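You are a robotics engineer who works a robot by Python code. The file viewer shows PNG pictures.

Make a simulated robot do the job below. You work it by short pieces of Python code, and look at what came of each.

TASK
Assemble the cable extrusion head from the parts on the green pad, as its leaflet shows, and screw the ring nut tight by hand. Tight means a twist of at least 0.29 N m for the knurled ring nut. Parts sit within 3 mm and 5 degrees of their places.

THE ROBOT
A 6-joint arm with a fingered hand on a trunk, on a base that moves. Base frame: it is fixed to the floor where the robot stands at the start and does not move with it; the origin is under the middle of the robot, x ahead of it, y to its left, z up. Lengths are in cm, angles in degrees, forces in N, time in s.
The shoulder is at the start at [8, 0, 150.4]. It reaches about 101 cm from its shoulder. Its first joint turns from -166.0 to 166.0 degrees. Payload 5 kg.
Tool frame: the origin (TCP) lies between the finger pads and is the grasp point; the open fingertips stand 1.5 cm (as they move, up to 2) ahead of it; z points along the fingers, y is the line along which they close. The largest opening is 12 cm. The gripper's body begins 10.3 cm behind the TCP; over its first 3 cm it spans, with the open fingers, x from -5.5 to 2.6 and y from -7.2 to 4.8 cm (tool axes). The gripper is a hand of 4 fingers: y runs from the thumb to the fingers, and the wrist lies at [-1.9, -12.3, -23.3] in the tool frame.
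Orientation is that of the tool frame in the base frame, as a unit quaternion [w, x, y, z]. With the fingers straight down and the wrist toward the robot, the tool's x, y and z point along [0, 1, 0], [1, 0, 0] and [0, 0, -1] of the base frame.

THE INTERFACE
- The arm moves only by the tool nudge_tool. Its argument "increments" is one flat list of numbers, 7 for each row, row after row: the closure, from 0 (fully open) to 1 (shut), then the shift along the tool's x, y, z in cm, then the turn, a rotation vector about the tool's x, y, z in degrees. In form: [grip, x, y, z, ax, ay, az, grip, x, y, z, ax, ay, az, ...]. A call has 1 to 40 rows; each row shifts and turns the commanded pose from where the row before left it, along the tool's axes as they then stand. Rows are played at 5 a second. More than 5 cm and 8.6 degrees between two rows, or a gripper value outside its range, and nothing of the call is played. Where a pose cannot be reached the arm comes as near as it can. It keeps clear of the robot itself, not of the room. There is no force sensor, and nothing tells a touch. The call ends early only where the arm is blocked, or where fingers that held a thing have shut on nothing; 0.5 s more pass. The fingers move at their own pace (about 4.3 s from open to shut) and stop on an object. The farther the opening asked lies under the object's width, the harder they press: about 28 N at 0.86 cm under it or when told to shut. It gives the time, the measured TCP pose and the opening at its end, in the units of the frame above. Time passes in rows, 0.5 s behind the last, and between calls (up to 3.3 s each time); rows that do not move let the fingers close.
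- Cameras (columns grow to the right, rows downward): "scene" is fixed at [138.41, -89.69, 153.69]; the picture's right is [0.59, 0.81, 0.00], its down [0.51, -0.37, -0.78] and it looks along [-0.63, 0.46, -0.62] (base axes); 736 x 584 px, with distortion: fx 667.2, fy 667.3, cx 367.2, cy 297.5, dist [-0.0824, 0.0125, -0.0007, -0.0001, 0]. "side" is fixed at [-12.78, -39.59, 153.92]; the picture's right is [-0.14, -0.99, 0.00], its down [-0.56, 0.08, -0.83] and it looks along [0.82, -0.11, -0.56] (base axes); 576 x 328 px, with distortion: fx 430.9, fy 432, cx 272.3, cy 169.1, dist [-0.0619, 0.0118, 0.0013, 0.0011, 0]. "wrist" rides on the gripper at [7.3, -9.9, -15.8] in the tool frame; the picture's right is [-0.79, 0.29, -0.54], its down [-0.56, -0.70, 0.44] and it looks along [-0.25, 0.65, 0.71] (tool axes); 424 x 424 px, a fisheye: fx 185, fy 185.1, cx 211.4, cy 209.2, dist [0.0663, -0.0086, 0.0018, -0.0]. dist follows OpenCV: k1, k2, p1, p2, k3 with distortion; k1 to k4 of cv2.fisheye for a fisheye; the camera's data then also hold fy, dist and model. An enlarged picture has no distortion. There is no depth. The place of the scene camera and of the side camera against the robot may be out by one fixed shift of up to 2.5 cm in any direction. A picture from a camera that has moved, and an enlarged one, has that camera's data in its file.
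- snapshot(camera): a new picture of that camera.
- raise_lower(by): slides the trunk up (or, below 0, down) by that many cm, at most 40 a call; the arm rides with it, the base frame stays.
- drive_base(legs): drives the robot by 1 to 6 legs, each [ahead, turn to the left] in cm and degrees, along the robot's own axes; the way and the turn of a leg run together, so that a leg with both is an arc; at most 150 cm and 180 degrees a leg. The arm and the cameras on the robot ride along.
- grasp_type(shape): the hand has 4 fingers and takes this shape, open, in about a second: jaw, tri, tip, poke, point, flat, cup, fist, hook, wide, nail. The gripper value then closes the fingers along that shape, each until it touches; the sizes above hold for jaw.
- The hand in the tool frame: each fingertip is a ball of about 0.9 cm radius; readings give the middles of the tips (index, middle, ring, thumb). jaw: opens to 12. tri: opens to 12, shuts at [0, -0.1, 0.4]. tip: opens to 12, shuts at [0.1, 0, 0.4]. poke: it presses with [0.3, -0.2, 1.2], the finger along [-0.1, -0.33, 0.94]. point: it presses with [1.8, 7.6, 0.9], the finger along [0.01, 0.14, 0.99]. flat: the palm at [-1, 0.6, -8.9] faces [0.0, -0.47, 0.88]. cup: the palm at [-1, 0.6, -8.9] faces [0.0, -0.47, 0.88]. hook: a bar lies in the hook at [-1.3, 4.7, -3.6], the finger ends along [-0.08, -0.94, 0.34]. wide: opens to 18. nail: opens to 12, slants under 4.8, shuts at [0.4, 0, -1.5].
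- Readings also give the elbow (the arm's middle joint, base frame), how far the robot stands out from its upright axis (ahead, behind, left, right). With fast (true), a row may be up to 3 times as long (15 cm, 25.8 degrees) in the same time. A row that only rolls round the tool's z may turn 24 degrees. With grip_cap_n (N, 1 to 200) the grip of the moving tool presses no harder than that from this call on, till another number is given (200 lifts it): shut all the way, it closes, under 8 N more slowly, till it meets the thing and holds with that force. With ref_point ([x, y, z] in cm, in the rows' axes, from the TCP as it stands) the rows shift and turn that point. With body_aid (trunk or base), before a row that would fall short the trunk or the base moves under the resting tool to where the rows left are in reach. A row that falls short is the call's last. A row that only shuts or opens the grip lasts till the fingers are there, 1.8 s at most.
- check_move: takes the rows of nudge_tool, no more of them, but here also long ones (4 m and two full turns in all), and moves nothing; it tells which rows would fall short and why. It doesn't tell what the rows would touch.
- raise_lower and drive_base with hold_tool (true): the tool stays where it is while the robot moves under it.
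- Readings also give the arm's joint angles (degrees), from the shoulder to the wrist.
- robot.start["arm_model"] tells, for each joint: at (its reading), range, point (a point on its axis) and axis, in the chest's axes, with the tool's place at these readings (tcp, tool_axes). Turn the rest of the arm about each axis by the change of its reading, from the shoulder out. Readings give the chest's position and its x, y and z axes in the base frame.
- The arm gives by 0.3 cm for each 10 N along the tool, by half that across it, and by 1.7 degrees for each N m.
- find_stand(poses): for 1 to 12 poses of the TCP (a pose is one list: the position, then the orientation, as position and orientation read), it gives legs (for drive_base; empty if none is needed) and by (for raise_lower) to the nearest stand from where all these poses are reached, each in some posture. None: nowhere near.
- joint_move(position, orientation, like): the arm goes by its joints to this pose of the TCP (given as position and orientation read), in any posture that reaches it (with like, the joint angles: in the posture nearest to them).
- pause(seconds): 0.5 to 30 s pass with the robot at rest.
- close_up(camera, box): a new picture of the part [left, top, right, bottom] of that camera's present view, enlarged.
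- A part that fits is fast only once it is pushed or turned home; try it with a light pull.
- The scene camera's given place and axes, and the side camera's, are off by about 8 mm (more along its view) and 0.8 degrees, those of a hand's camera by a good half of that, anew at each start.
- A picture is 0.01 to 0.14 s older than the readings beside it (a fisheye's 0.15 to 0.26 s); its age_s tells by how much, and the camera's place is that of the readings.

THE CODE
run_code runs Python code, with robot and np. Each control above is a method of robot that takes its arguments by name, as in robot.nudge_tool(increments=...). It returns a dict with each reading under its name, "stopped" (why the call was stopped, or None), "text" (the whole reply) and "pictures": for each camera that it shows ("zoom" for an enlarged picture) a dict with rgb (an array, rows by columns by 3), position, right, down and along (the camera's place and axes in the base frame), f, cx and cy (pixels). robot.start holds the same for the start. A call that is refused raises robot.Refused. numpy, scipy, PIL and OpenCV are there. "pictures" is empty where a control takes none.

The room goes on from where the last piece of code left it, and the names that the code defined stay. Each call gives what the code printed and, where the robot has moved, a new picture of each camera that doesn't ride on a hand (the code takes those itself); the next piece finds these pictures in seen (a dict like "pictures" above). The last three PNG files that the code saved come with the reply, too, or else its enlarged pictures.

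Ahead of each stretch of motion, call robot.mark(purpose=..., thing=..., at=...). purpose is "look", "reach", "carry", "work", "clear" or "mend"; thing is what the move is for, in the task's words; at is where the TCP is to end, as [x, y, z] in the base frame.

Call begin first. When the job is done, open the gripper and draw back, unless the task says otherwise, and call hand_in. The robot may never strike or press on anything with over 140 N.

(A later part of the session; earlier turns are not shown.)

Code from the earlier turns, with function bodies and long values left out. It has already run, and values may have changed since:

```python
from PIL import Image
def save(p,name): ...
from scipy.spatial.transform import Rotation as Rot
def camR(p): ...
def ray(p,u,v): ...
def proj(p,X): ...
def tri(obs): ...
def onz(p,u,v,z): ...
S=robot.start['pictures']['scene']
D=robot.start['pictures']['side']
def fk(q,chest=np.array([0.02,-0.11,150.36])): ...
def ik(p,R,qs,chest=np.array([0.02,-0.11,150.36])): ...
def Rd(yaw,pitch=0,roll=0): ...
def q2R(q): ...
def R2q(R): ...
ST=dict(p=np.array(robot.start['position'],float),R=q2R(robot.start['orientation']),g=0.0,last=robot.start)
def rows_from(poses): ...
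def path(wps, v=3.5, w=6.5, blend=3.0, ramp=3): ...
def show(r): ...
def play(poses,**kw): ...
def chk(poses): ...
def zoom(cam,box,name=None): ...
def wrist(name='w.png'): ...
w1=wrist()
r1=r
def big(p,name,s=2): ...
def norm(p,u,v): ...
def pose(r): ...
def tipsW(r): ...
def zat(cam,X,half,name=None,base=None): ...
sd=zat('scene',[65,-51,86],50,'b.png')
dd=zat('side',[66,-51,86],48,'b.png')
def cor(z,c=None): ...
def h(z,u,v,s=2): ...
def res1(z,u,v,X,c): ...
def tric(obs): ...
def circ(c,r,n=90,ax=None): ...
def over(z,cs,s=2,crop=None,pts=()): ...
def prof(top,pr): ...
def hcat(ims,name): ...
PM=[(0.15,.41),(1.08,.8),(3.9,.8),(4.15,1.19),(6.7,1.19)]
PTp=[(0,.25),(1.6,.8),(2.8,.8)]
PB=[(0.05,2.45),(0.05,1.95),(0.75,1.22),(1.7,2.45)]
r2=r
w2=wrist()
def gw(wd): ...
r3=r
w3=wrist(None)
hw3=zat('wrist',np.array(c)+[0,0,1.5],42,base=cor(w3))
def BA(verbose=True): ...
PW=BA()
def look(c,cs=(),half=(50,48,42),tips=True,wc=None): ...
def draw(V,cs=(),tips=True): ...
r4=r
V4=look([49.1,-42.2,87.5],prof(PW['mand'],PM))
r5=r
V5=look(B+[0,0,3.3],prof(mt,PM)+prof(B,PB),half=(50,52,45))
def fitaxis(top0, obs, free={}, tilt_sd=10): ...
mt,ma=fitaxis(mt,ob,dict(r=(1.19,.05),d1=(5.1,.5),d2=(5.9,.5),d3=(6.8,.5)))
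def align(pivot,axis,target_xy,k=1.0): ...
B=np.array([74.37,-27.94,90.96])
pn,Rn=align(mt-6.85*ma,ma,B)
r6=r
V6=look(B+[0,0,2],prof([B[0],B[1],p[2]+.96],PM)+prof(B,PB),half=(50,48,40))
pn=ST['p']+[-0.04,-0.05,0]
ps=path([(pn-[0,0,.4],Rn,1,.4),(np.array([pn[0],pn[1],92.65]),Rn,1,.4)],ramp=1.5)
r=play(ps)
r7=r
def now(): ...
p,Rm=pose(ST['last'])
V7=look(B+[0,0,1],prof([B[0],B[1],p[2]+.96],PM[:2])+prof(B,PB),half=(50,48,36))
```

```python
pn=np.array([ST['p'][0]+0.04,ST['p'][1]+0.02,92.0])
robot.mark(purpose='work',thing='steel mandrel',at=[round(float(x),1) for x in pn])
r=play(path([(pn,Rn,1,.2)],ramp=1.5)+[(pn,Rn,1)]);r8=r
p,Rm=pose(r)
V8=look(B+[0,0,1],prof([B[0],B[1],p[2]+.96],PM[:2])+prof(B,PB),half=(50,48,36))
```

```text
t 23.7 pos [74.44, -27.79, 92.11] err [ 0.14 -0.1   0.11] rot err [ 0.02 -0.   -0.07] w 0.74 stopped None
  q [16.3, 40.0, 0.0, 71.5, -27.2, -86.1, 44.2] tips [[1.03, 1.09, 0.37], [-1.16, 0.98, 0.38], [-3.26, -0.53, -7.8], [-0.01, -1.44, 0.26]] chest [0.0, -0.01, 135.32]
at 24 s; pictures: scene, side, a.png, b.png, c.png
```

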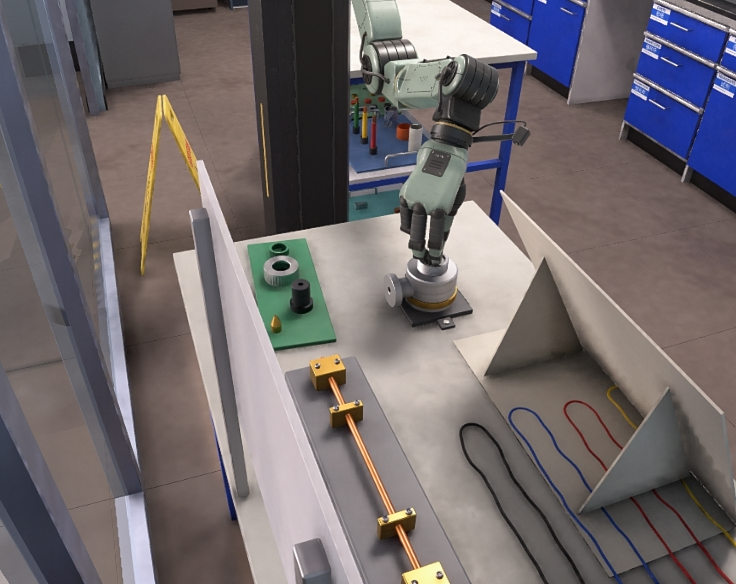

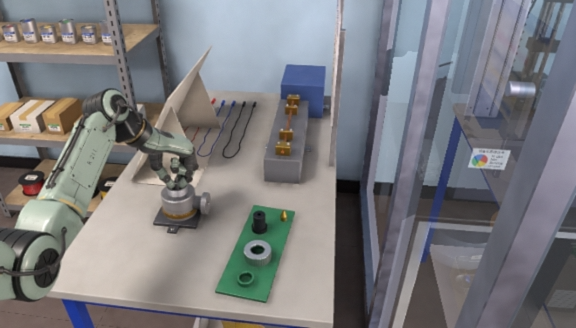

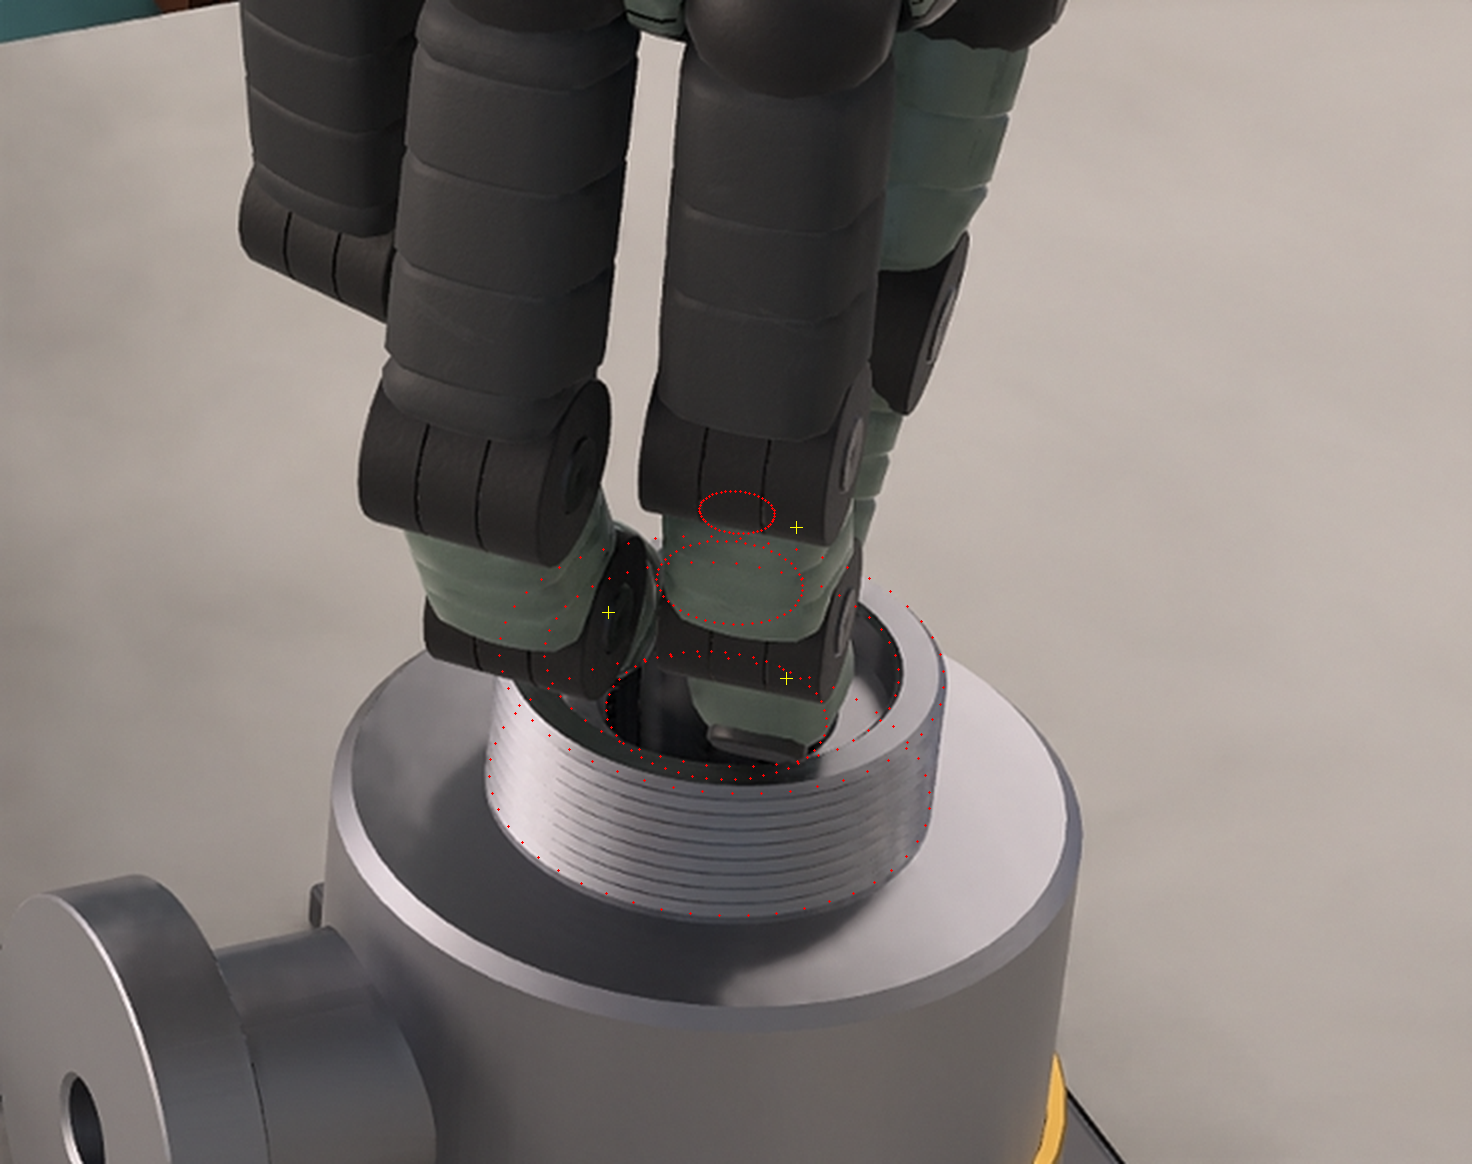

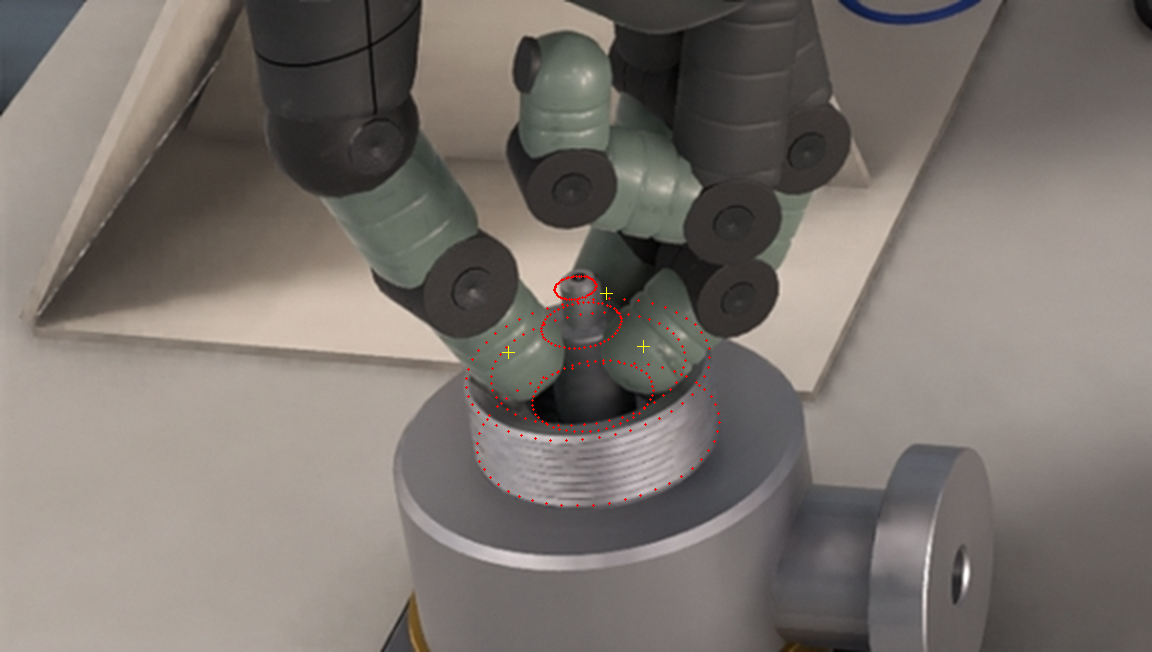

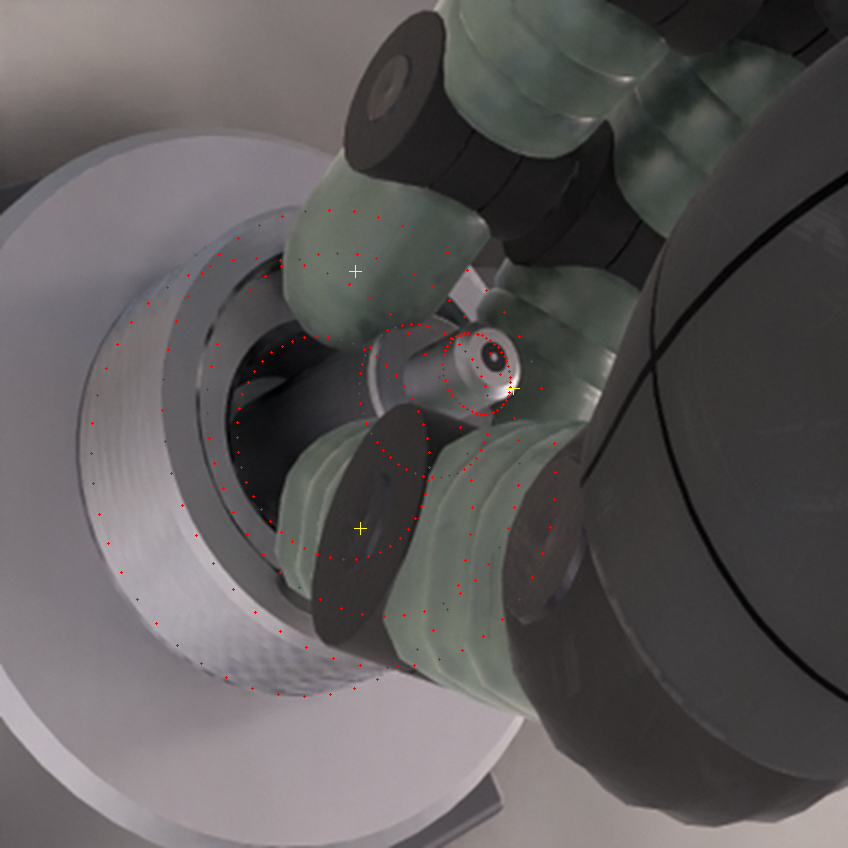

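```python
ch=np.array([0.02,-0.03,135.31])
for yaw in(-85,-90,-95,-100,-105):
    q,e=ik(np.array([67.3,-53.1,84.5]),Rd(yaw),[35,45,0,50,-30,-70,70],ch);print(yaw,q.round(0),round(e,2),(Rd(yaw).T@(PW['die']-[67.3,-53.1,84.5])))
# pad height from the parts' bottom edges
ob=[('pt',(sd,224.7,351.7),0,0),('pt',h(dd,677.5,242),0,0),('cir',(sd,233,479),'hb','r'),('cir',h(dd,677,373),'hb','r'),('cir',(sd,230,435),'hc','r'),('cir',h(dd,678,329),'hc','r')]
ob+=[('sil',o,0,'r') for o in [(sd,192.5,425),(sd,195,457),(sd,268,420),(sd,270,453),h(dd,639,320),h(dd,717,320),h(dd,639,345),h(dd,716,345)]]
fitaxis(PW['tip'],ob,dict(hb=(2.8,.5),hc=(1.6,.5),r=(.8,.1)));
```

```text
-85 [ 36.  59.   0.  21. -32. -58.  61.] 0.0 [-2.12 -6.4  -3.19]
-90 [ 35.  63.   0.  12. -36. -57.  70.] 0.38 [-2.67 -6.19 -3.19]
-95 [ 35.  63.   0.  12. -37. -59.  75.] 1.0 [-3.2  -5.93 -3.19]
-100 [ 35.  63.   0.  12. -38. -62.  80.] 1.65 [-3.71 -5.63 -3.19]
-105 [ 34.  63.   0.  12. -38. -64.  84.] 2.34 [-4.18 -5.28 -3.19]
top [ 67.3  -53.13  85.92] lean deg [-0.86  0.82] {'hb': np.float64(2.84), 'hc': np.float64(1.62), 'r': np.float64(0.8)} sd [0.02 0.02 0.02] [0.96 0.55] 
 res [-0.1 -0.   0.1 -0.1  0.2 -0.2 -0.   0.1 -0.2  0.4 -0.3 -0.2  0.2 -0.1 -0.1  0.7  0.   0.   0.1  0.  -0.  -0.1  0.1 -0.   0.  -0. ]
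at 24 s; pictures: none, as the robot has not moved
```

```python
Rt=Rd(-25);TP=PW['tip'].copy()
ph=np.array([TP[0],TP[1],88.0])-Rt@[-0.08,0.15,0]
p0=ST['p'].copy()
robot.mark(purpose='clear',thing='steel mandrel',at=[round(float(x),1) for x in p0+[0,0,4]])
ps=[(p0+[0,0,.25],Rn,gw(1.5)),(p0+[0,0,.4],Rn,gw(1.9)),(p0+[0,0,.55],Rn,gw(2.3)),(p0+[0,0,.7],Rn,gw(2.7)),(p0+[0,0,1.0],Rn,gw(3.1)),(p0+[0,0,1.7],Rn,gw(3.4)),(p0+[0,0,2.7],Rn,gw(3.4)),(p0+[0,0,3.6],Rn,gw(3.4))]
r=play(ps)
robot.mark(purpose='reach',thing='brass tip',at=[round(float(ph[0]),1),round(float(ph[1]),1),84.6])
ps=path([(p0+[-1.2,-4.5,4.2],Rd(-60),gw(3.4),2.5),(ph+[0.6,1.5,5.5],Rt,gw(3.4),3.2),(ph,Rt,gw(3.4),2)])
chk(ps)
r=play(ps);r9=r
sB=zat('scene',B+[0,0,1],50,base=cor(S));dB=zat('side',B+[0,0,1],48,base=cor(D))
V9=look(TP+[0,0,0],prof(TP,PTp),half=(50,48,40),wc=TP+[0,0,1])
hcat([over(sB,prof(B+[0,0,2.2],PM[:2]),2,crop=[220,180,520,480]),over(V9[1],prof(TP,PTp),2,crop=[100,0,476,326])],'b.png')
```

```text
t 25.8 pos [74.29, -27.81, 95.48] err [-0.01 -0.12 -0.12] rot err [-0.01  0.11 -0.07] w 3.19 stopped None
  q [16.3, 41.4, 0.0, 74.7, -27.1, -90.2, 42.1] tips [[1.11, 2.55, 0.53], [-1.23, 2.61, 0.53], [-3.34, -0.82, -6.6], [0.02, -2.8, 0.38]] chest [0.02, -0.02, 135.31]
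15 every row is in reach
fingertips at the last pose, as now bent (base frame): [[70.1, -53.1, 87.4], [69.1, -55.3, 87.4], [65.1, -55.7, 94.5], [64.7, -51.9, 87.5]]
t 29.1 pos [67.21, -53.19, 87.89] err [ 0.01 -0.2  -0.11] rot err [0.1  0.06 0.16] w 3.19 stopped None
  q [46.4, 51.9, 0.0, 41.2, 14.8, -59.0, -25.0] tips [[1.11, 2.55, 0.53], [-1.23, 2.61, 0.53], [-3.34, -0.82, -6.6], [0.02, -2.8, 0.38]] chest [0.02, -0.04, 135.31]
at 29 s; pictures: scene, side, a.png, c.png, b.png
```

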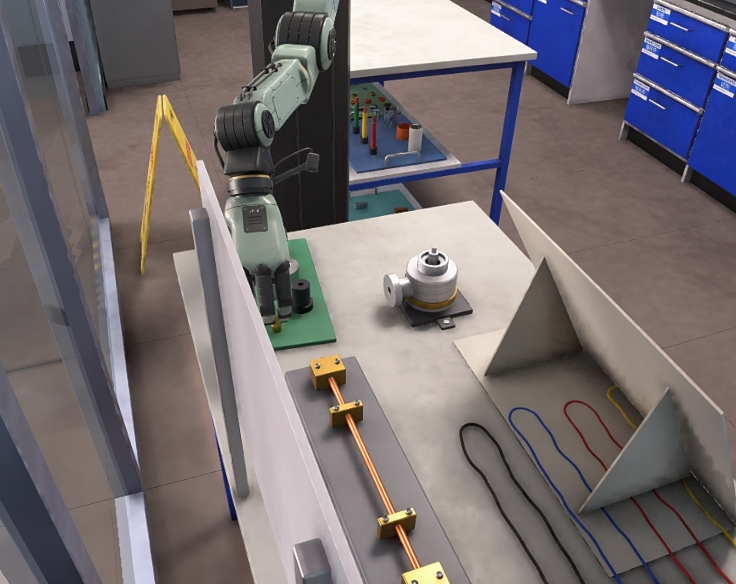

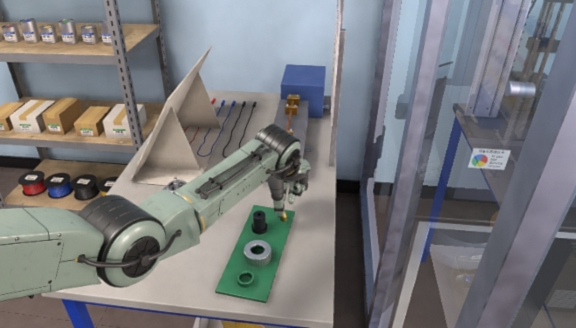

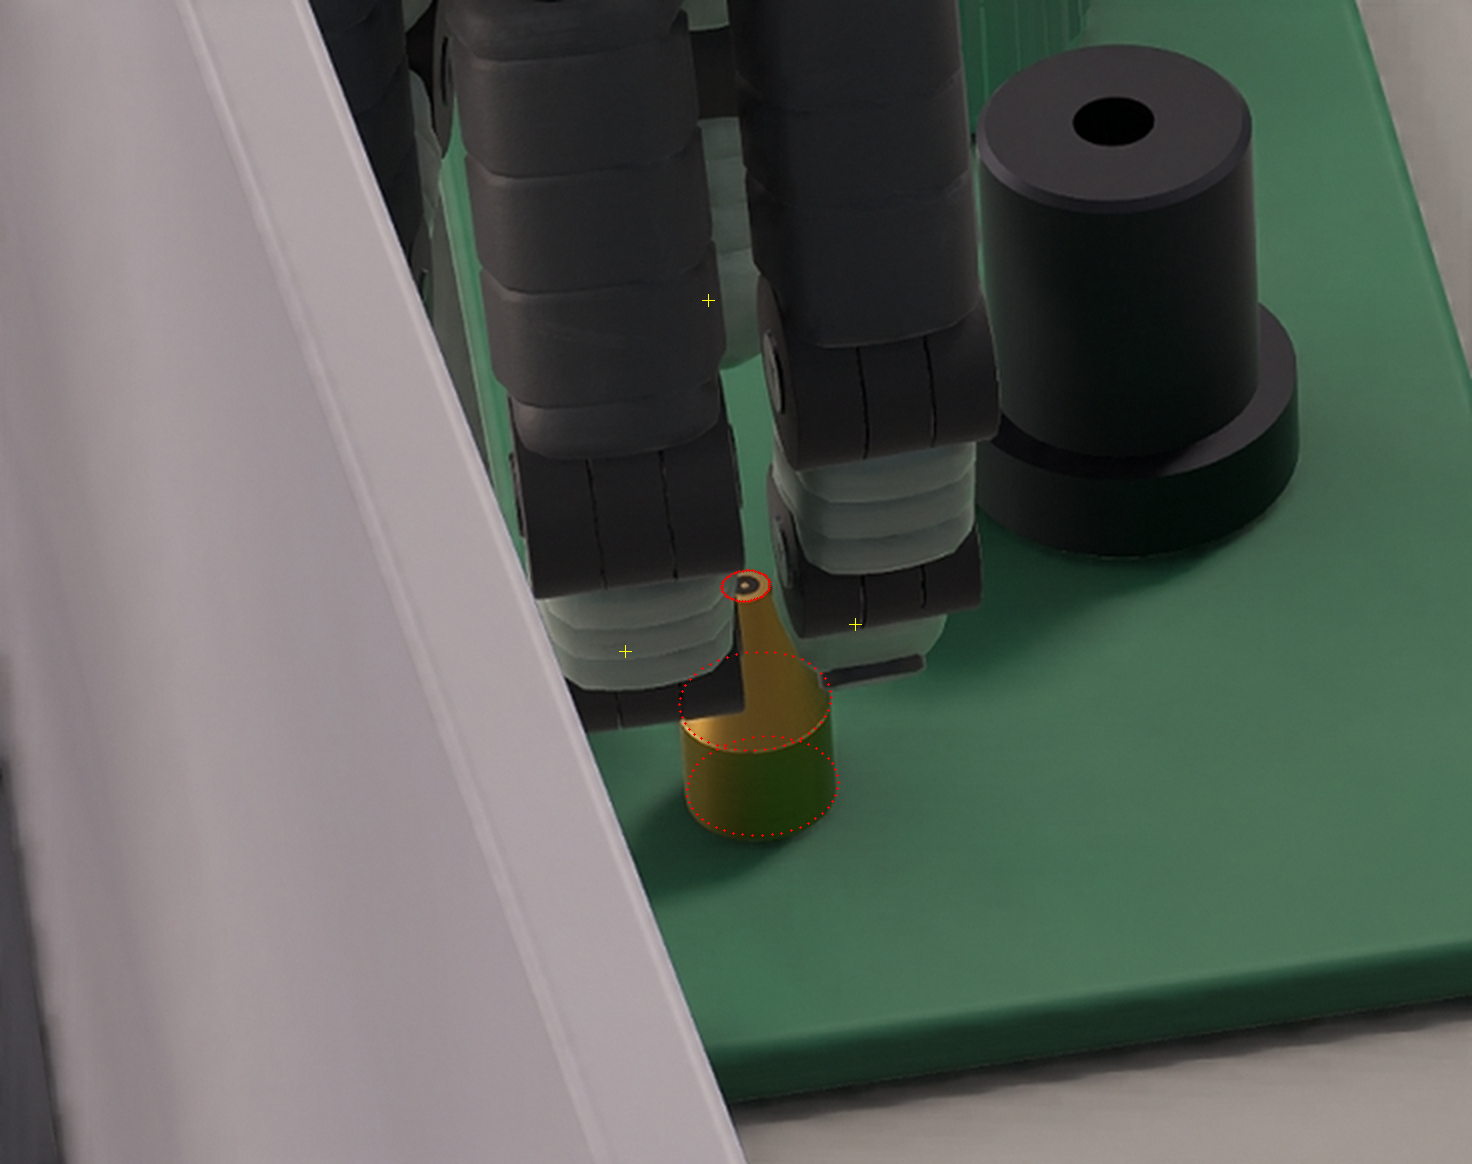

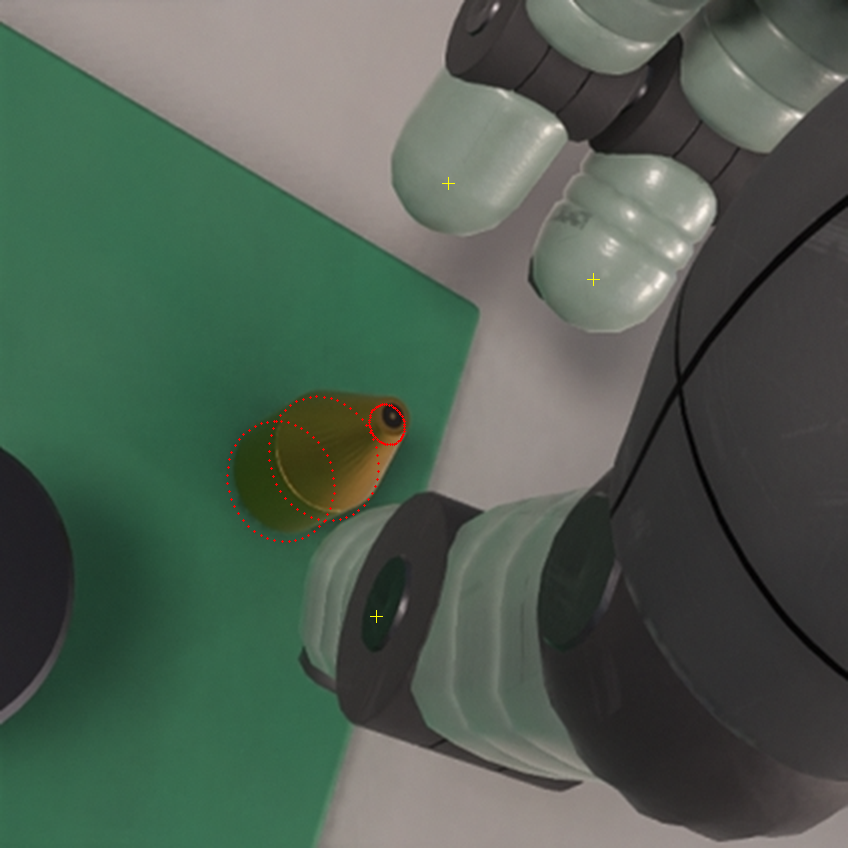

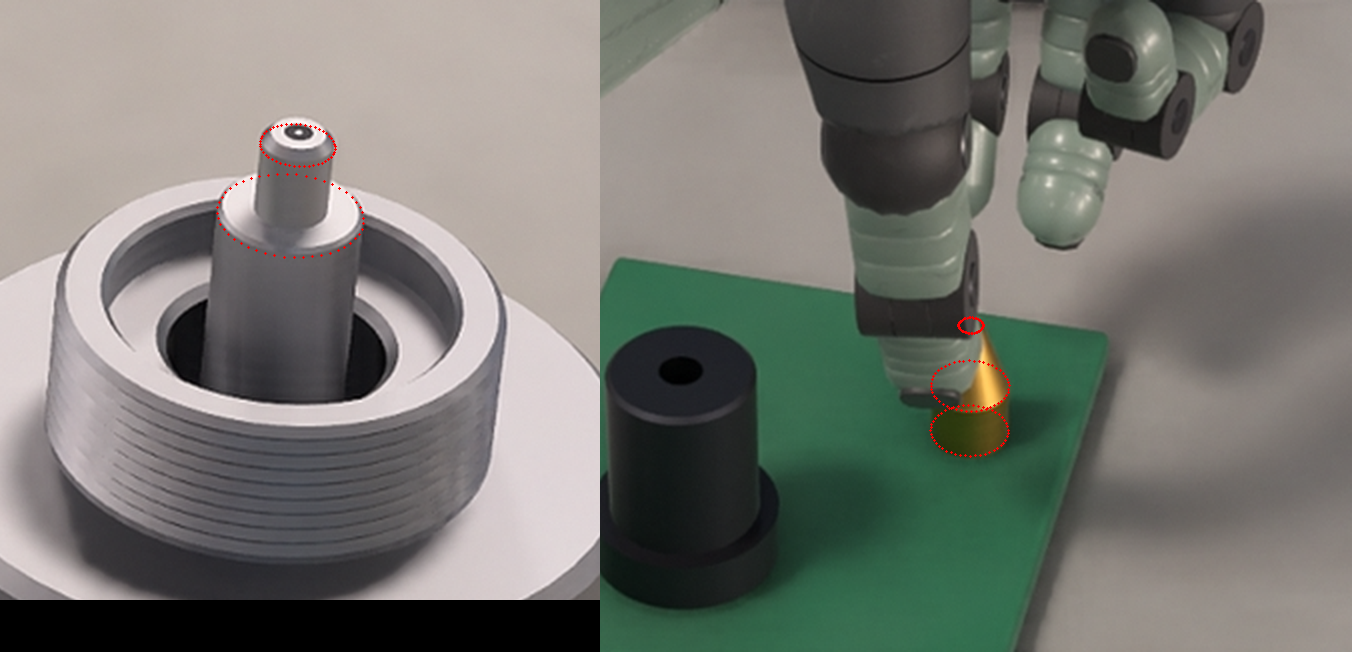

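```python
ws=[(w1,r1),(w2,r2),(w3,r3),(V4[2],r4),(V5[2],r5),(V6[2],r6),(V7[2],r7),(V8[2],r8),(V9[2],r9)]
cp=np.array([pose(r)[1].T@(w['position']-pose(r)[0]) for w,r in ws]);print(cp)
CP=cp.mean(0);CR=Rot.from_matrix([pose(r)[1].T@camR(w) for w,r in ws]).mean().as_matrix();print(CP,CR.T)
def intool(z):
    o=dict(z);o['position']=CP;o['right'],o['down'],o['along']=CR.T;return o
def wt(o,zt): return onz(cor(intool(o[0])),o[1],o[2],zt)
print('mand hover',wt(h(hw3,389,412),2.6),'mand gripped',wt(h(V4[2],531,331),-1.0),wt(h(V5[2],610,301),-1.0))
print('tip',wt(h(V9[2],393,416),2.03))
for w,r in ws: print(w['position']-pose(r)[1]@CP, r['position'])
```

```text
[[  7.4   -9.88 -15.8 ]
 [  7.18  -9.72 -15.76]
 [  7.42  -9.98 -15.87]
 [  7.37  -9.88 -15.68]
 [  7.24  -9.94 -15.77]
 [  7.47  -9.95 -15.94]
 [  7.47  -9.77 -15.64]
 [  7.28  -9.9  -15.85]
 [  7.51  -9.88 -16.  ]]
[  7.37  -9.88 -15.81] [[-0.79  0.29 -0.54]
 [-0.56 -0.7   0.44]
 [-0.25  0.65  0.71]]
mand hover [-0.05  0.23  2.6 ] mand gripped [-0.04  0.21 -1.  ] [-0.03  0.23 -1.  ]
tip [0.   0.14 2.03]
[ 52.01 -28.04 112.97] [52.0, -28.07, 112.98]
[ 51.99 -28.19  97.97] [51.95, -27.95, 98.02]
[ 49.12 -42.02  92.56] [49.12, -42.13, 92.5]
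[ 49.13 -42.07  88.88] [49.13, -42.07, 89.01]
[ 74.3  -27.84  97.52] [74.44, -27.84, 97.56]
[ 74.48 -27.59  95.31] [74.42, -27.7, 95.18]
[ 74.29 -27.82  92.44] [74.15, -27.76, 92.61]
[ 74.34 -27.81  92.15] [74.44, -27.79, 92.11]
[ 67.27 -53.07  88.07] [67.21, -53.19, 87.89]
at 29 s; pictures: none, as the robot has not moved
```

```python
pg=ST['p']+Rt@[0.03,-0.06,0];pg[2]=84.62
ps=path([(pg,Rt,gw(2.5))],v=1.0,ramp=2)+[(pg,Rt,1.0),(pg,Rt,1.0)]
r=play(ps,grip_cap_n=10);r10=r
V10=look(TP+[0,0,-.5],prof(TP,PTp),half=(50,48,36),wc=TP+[0,0,-1])
```

```text
t 32.4 pos [67.22, -52.96, 84.59] err [ 0.06 -0.02 -0.03] rot err [0.1  0.06 0.16] w 0.69 stopped None
  q [46.4, 52.8, 0.0, 33.8, 15.9, -52.7, -27.0] tips [[1.06, 0.86, 0.45], [-1.02, 1.36, 0.34], [-3.34, -0.68, -7.33], [0.07, -1.32, 0.25]] chest [0.02, -0.04, 135.31]
at 32 s; pictures: scene, side, a.png, b.png, c.png
```

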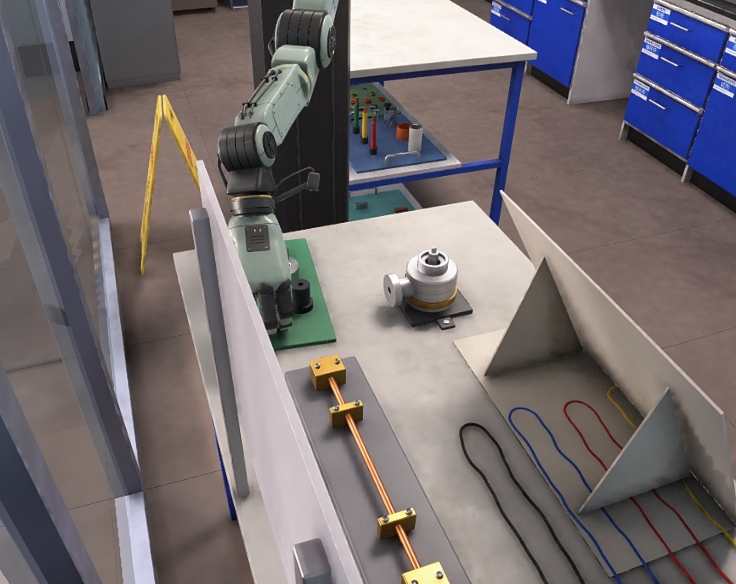

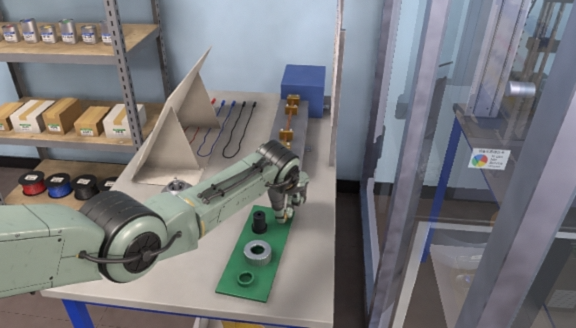

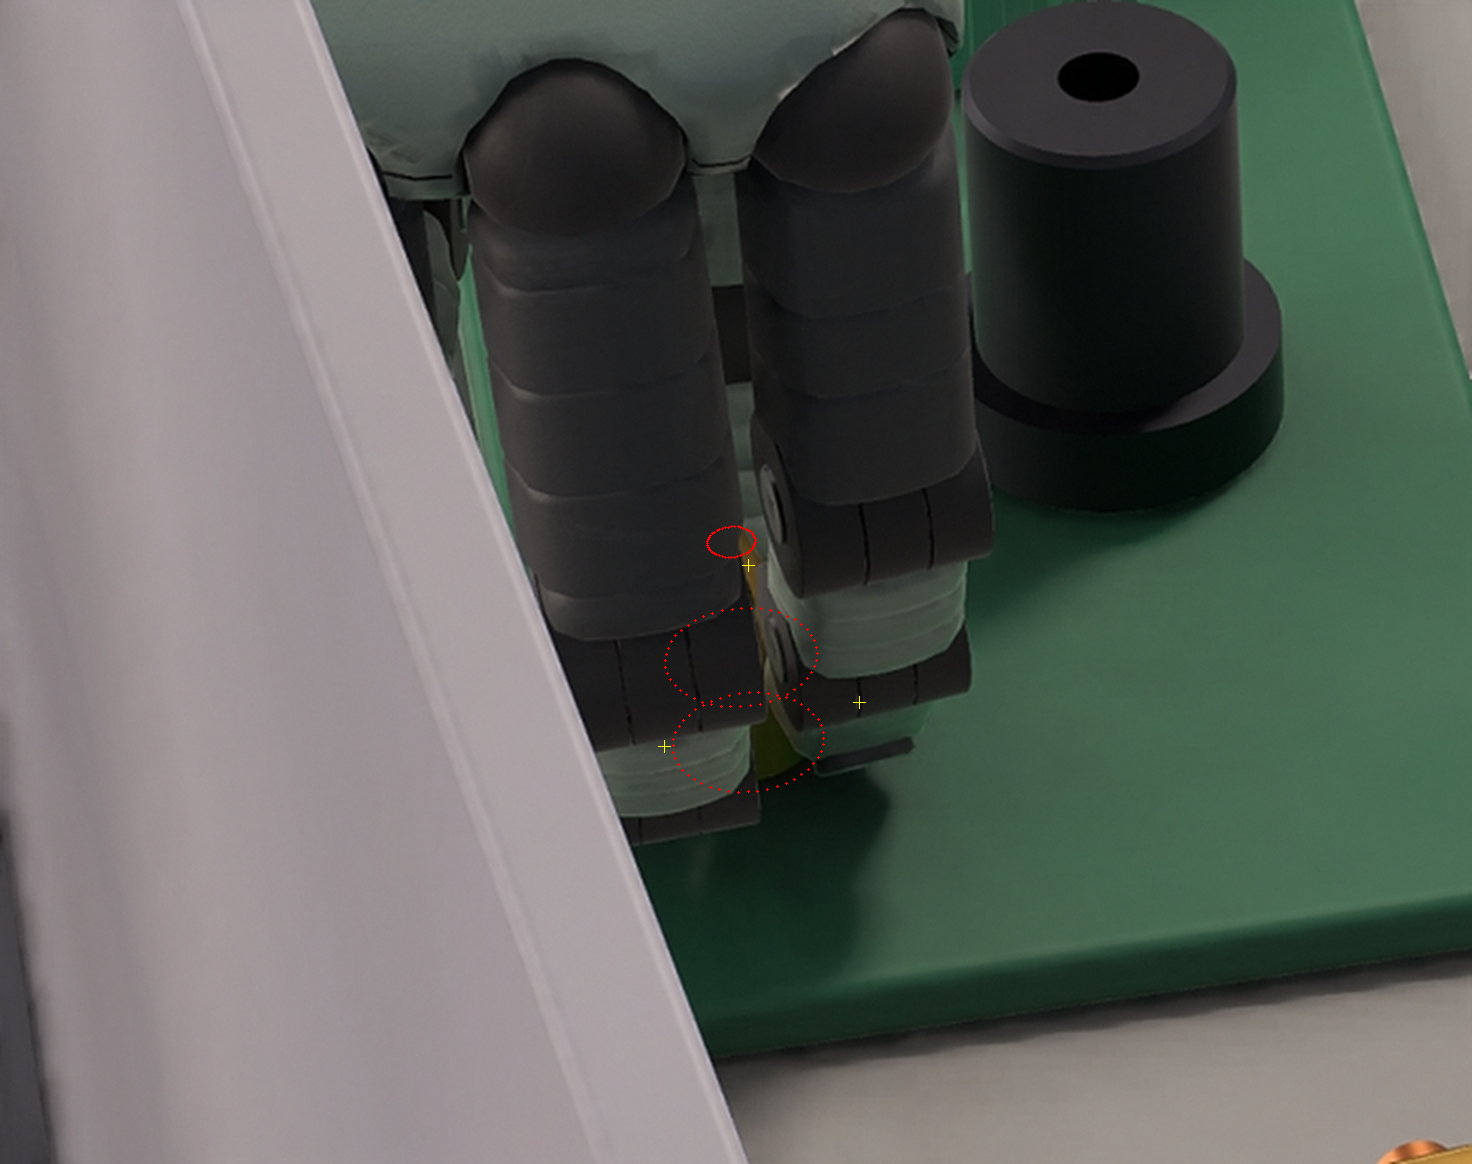

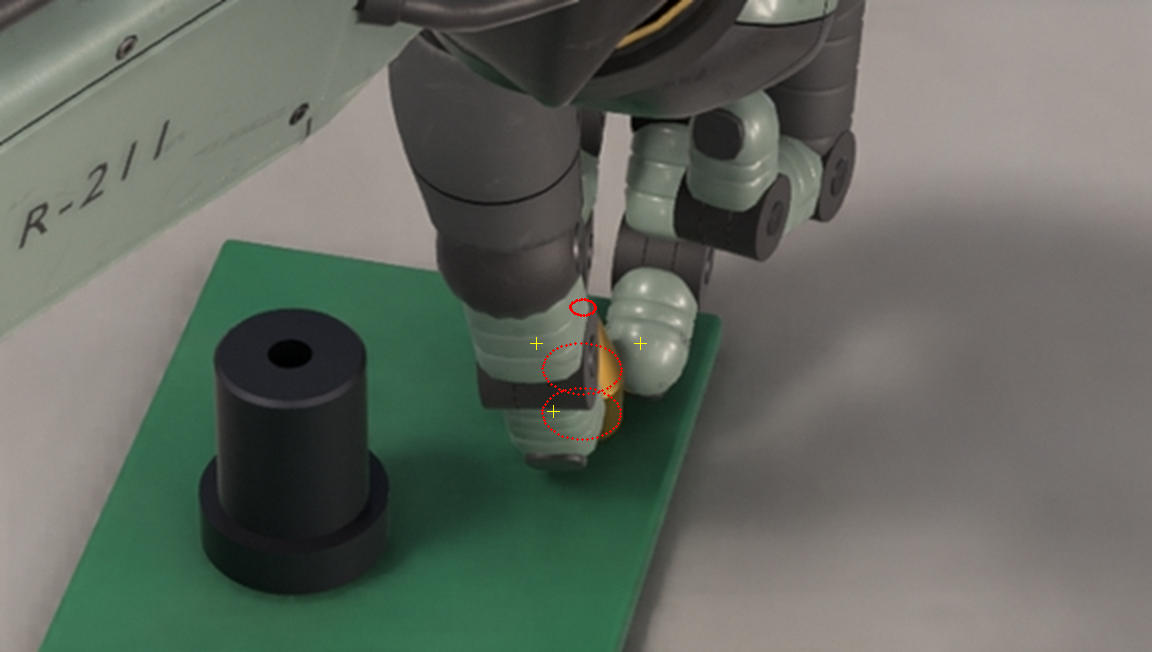

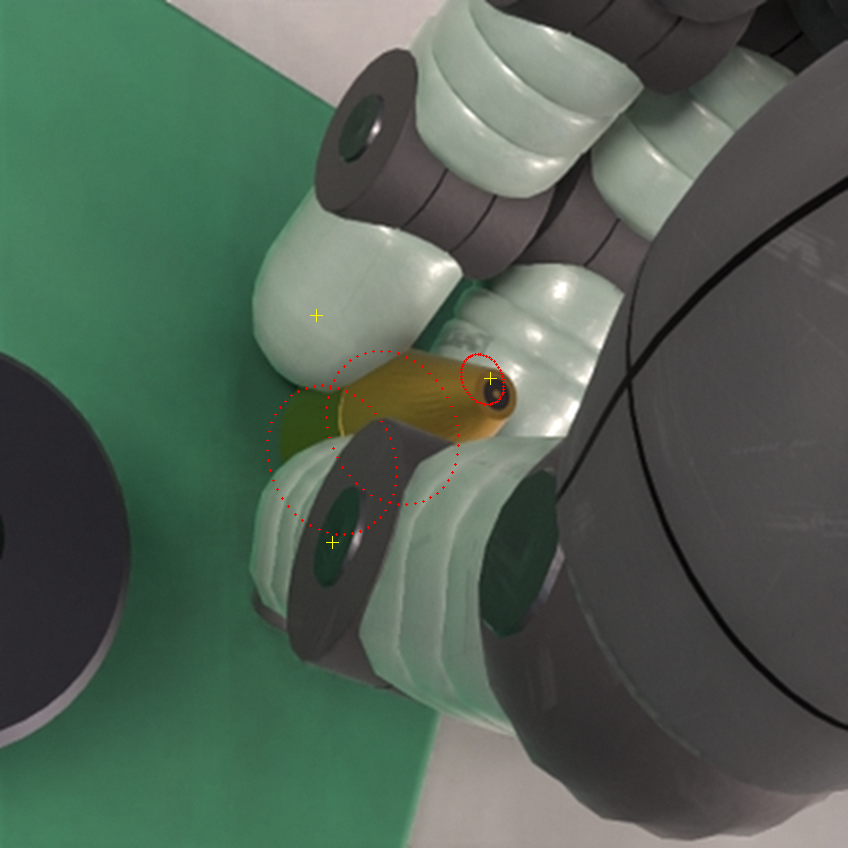

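```python
R=Rd(-72)
pt=np.array([B[0],B[1],95.4])-R@[-0.15,0.15,0]
robot.mark(purpose='carry',thing='brass tip',at=[round(float(pt[0]),1),round(float(pt[1]),1),93.6])
ps=path([(pg+[0,0,3],Rt,1,.9),(pg+[1.0,2.5,9.5],Rd(-32),1,2.3),(pt+[-1.5,-5.5,1.3],Rd(-67),1,3),(pt,R,1,1.8)])
r=play(ps);r11=r
p,Rm=pose(r)
MT=B+[0,0,2.2]
tt=p+Rm@[-0.15,0.15,-1.35]
V11=look(B+[0,0,3.2],prof(tt,PTp)+prof(MT,PM[:2]),half=(50,36,30),tips=False)
```

```text
t 36.6 pos [74.4, -27.7, 95.33] err [-0.07  0.05 -0.07] rot err [-0.11 -0.02 -0.19] w 0.68 stopped None
  q [15.3, 42.5, 0.0, 71.9, -30.3, -91.5, 49.3] tips [[1.17, 0.92, 0.38], [-1.19, 1.19, 0.36], [-3.31, -0.45, -7.86], [0.02, -1.41, 0.3]] chest [0.02, -0.03, 135.31]
at 37 s; pictures: scene, side, a.png, b.png, c.png
```

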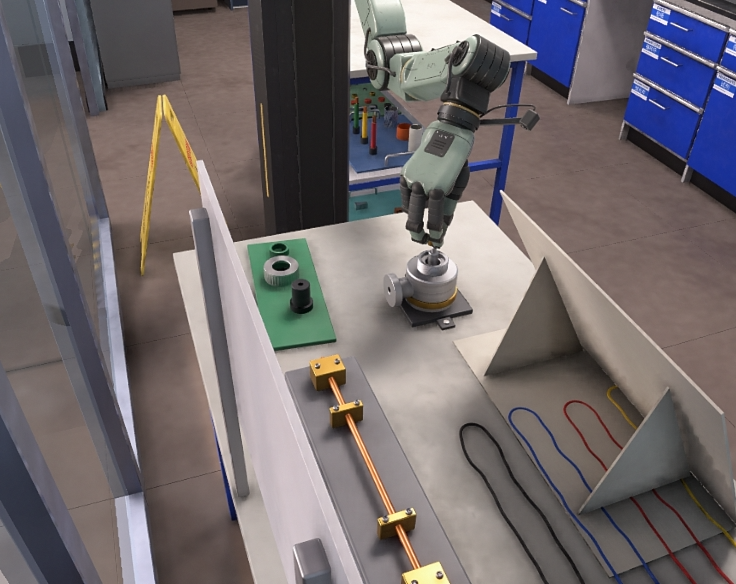

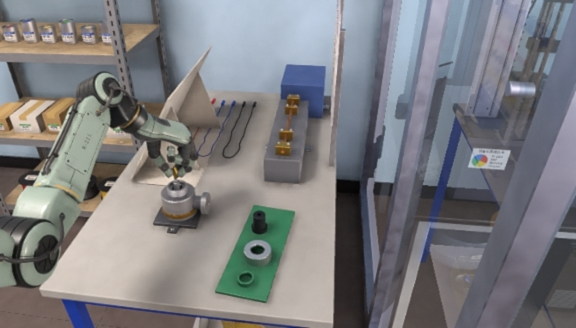

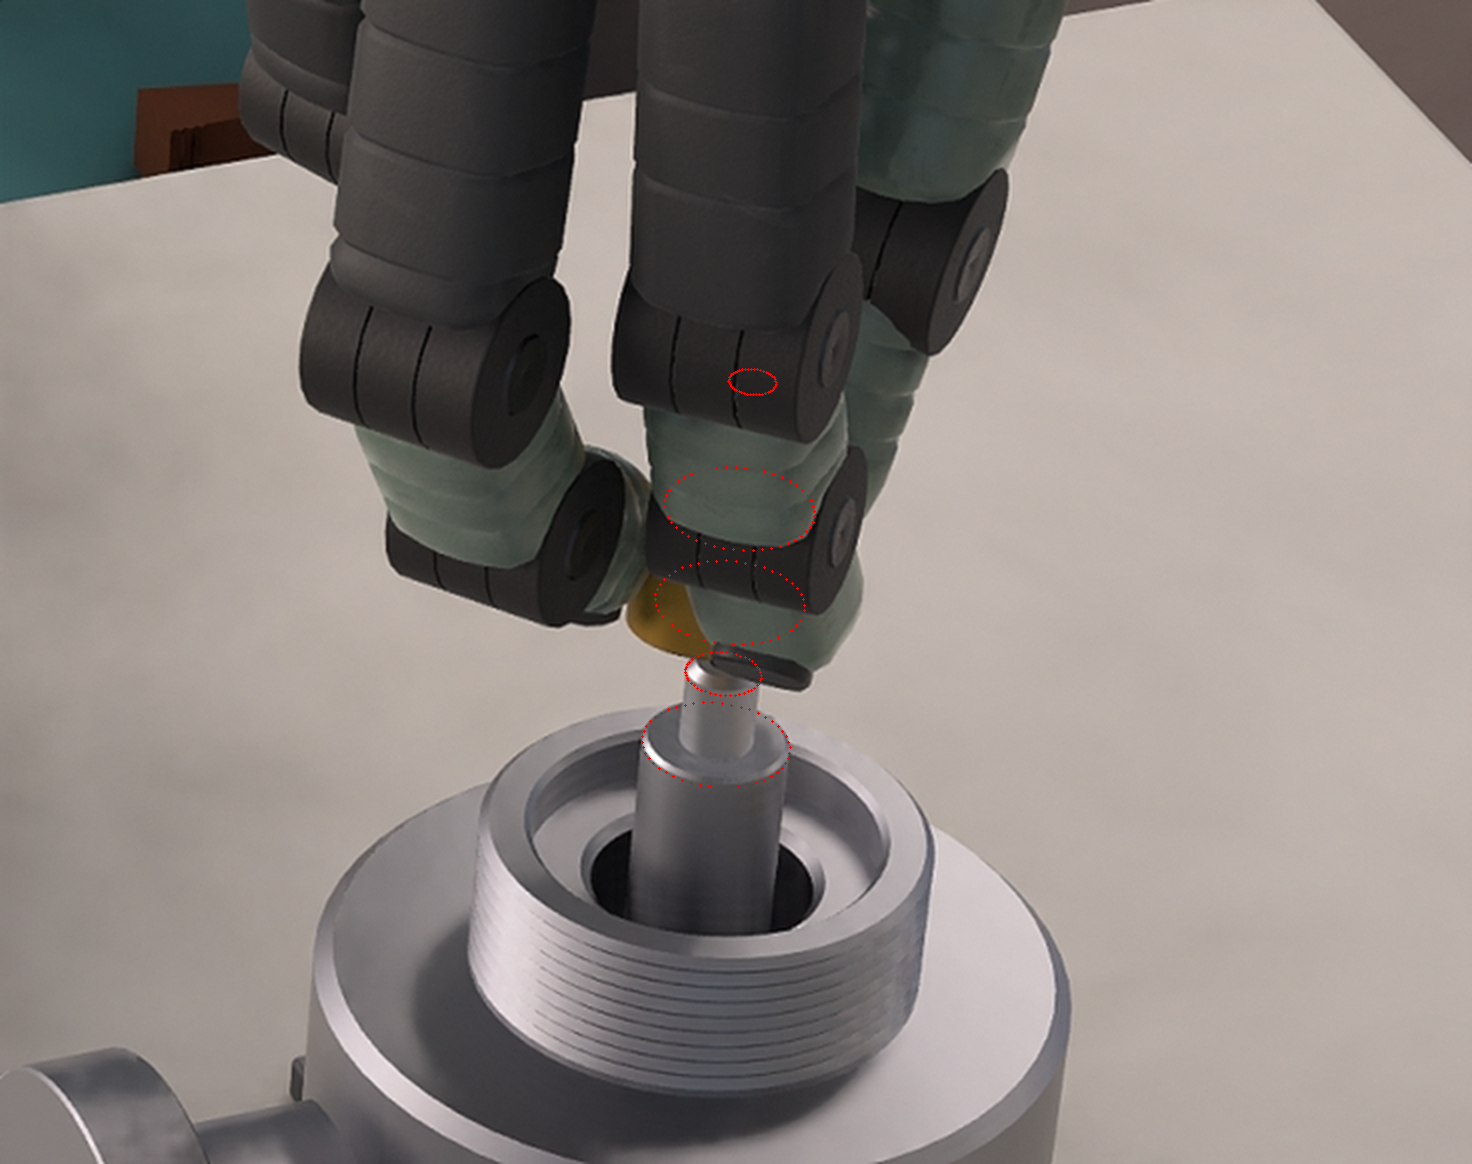

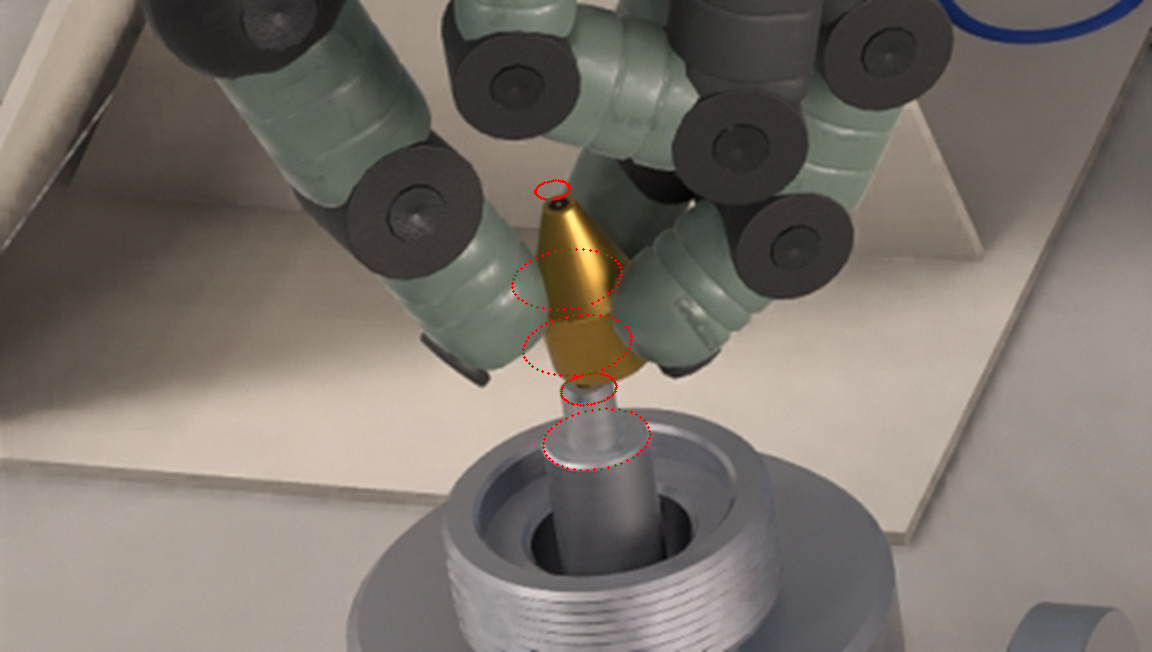

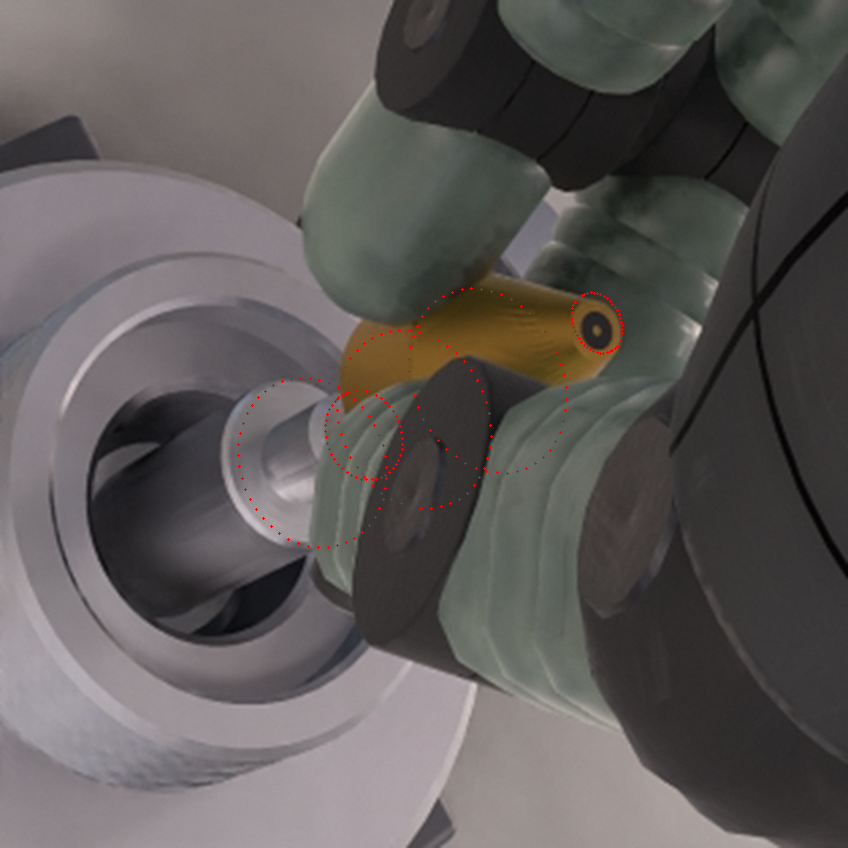

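```python
def crop(z,box,s,name,gam=1.0):
    im=Image.fromarray((255*(z['rgb']/255.)**gam).astype(np.uint8)).crop(box);im=im.resize((im.width*s,im.height*s),Image.BICUBIC);im.save(name)
    return lambda u,v:(z,box[0]+(u+.5)/s-.5,box[1]+(v+.5)/s-.5)
V11=look(B+[0,0,3.2],half=(40,36,30),tips=False)
a,b,d=V11
A_=crop(a,(250,210,490,450),4,'a.png',.7);B_=crop(b,(215,85,375,255),6,'b.png',.7);D_=crop(d,(20,110,330,370),4,'c.png',.7)
```

```text
at 37 s; pictures: a.png, b.png, c.png
```

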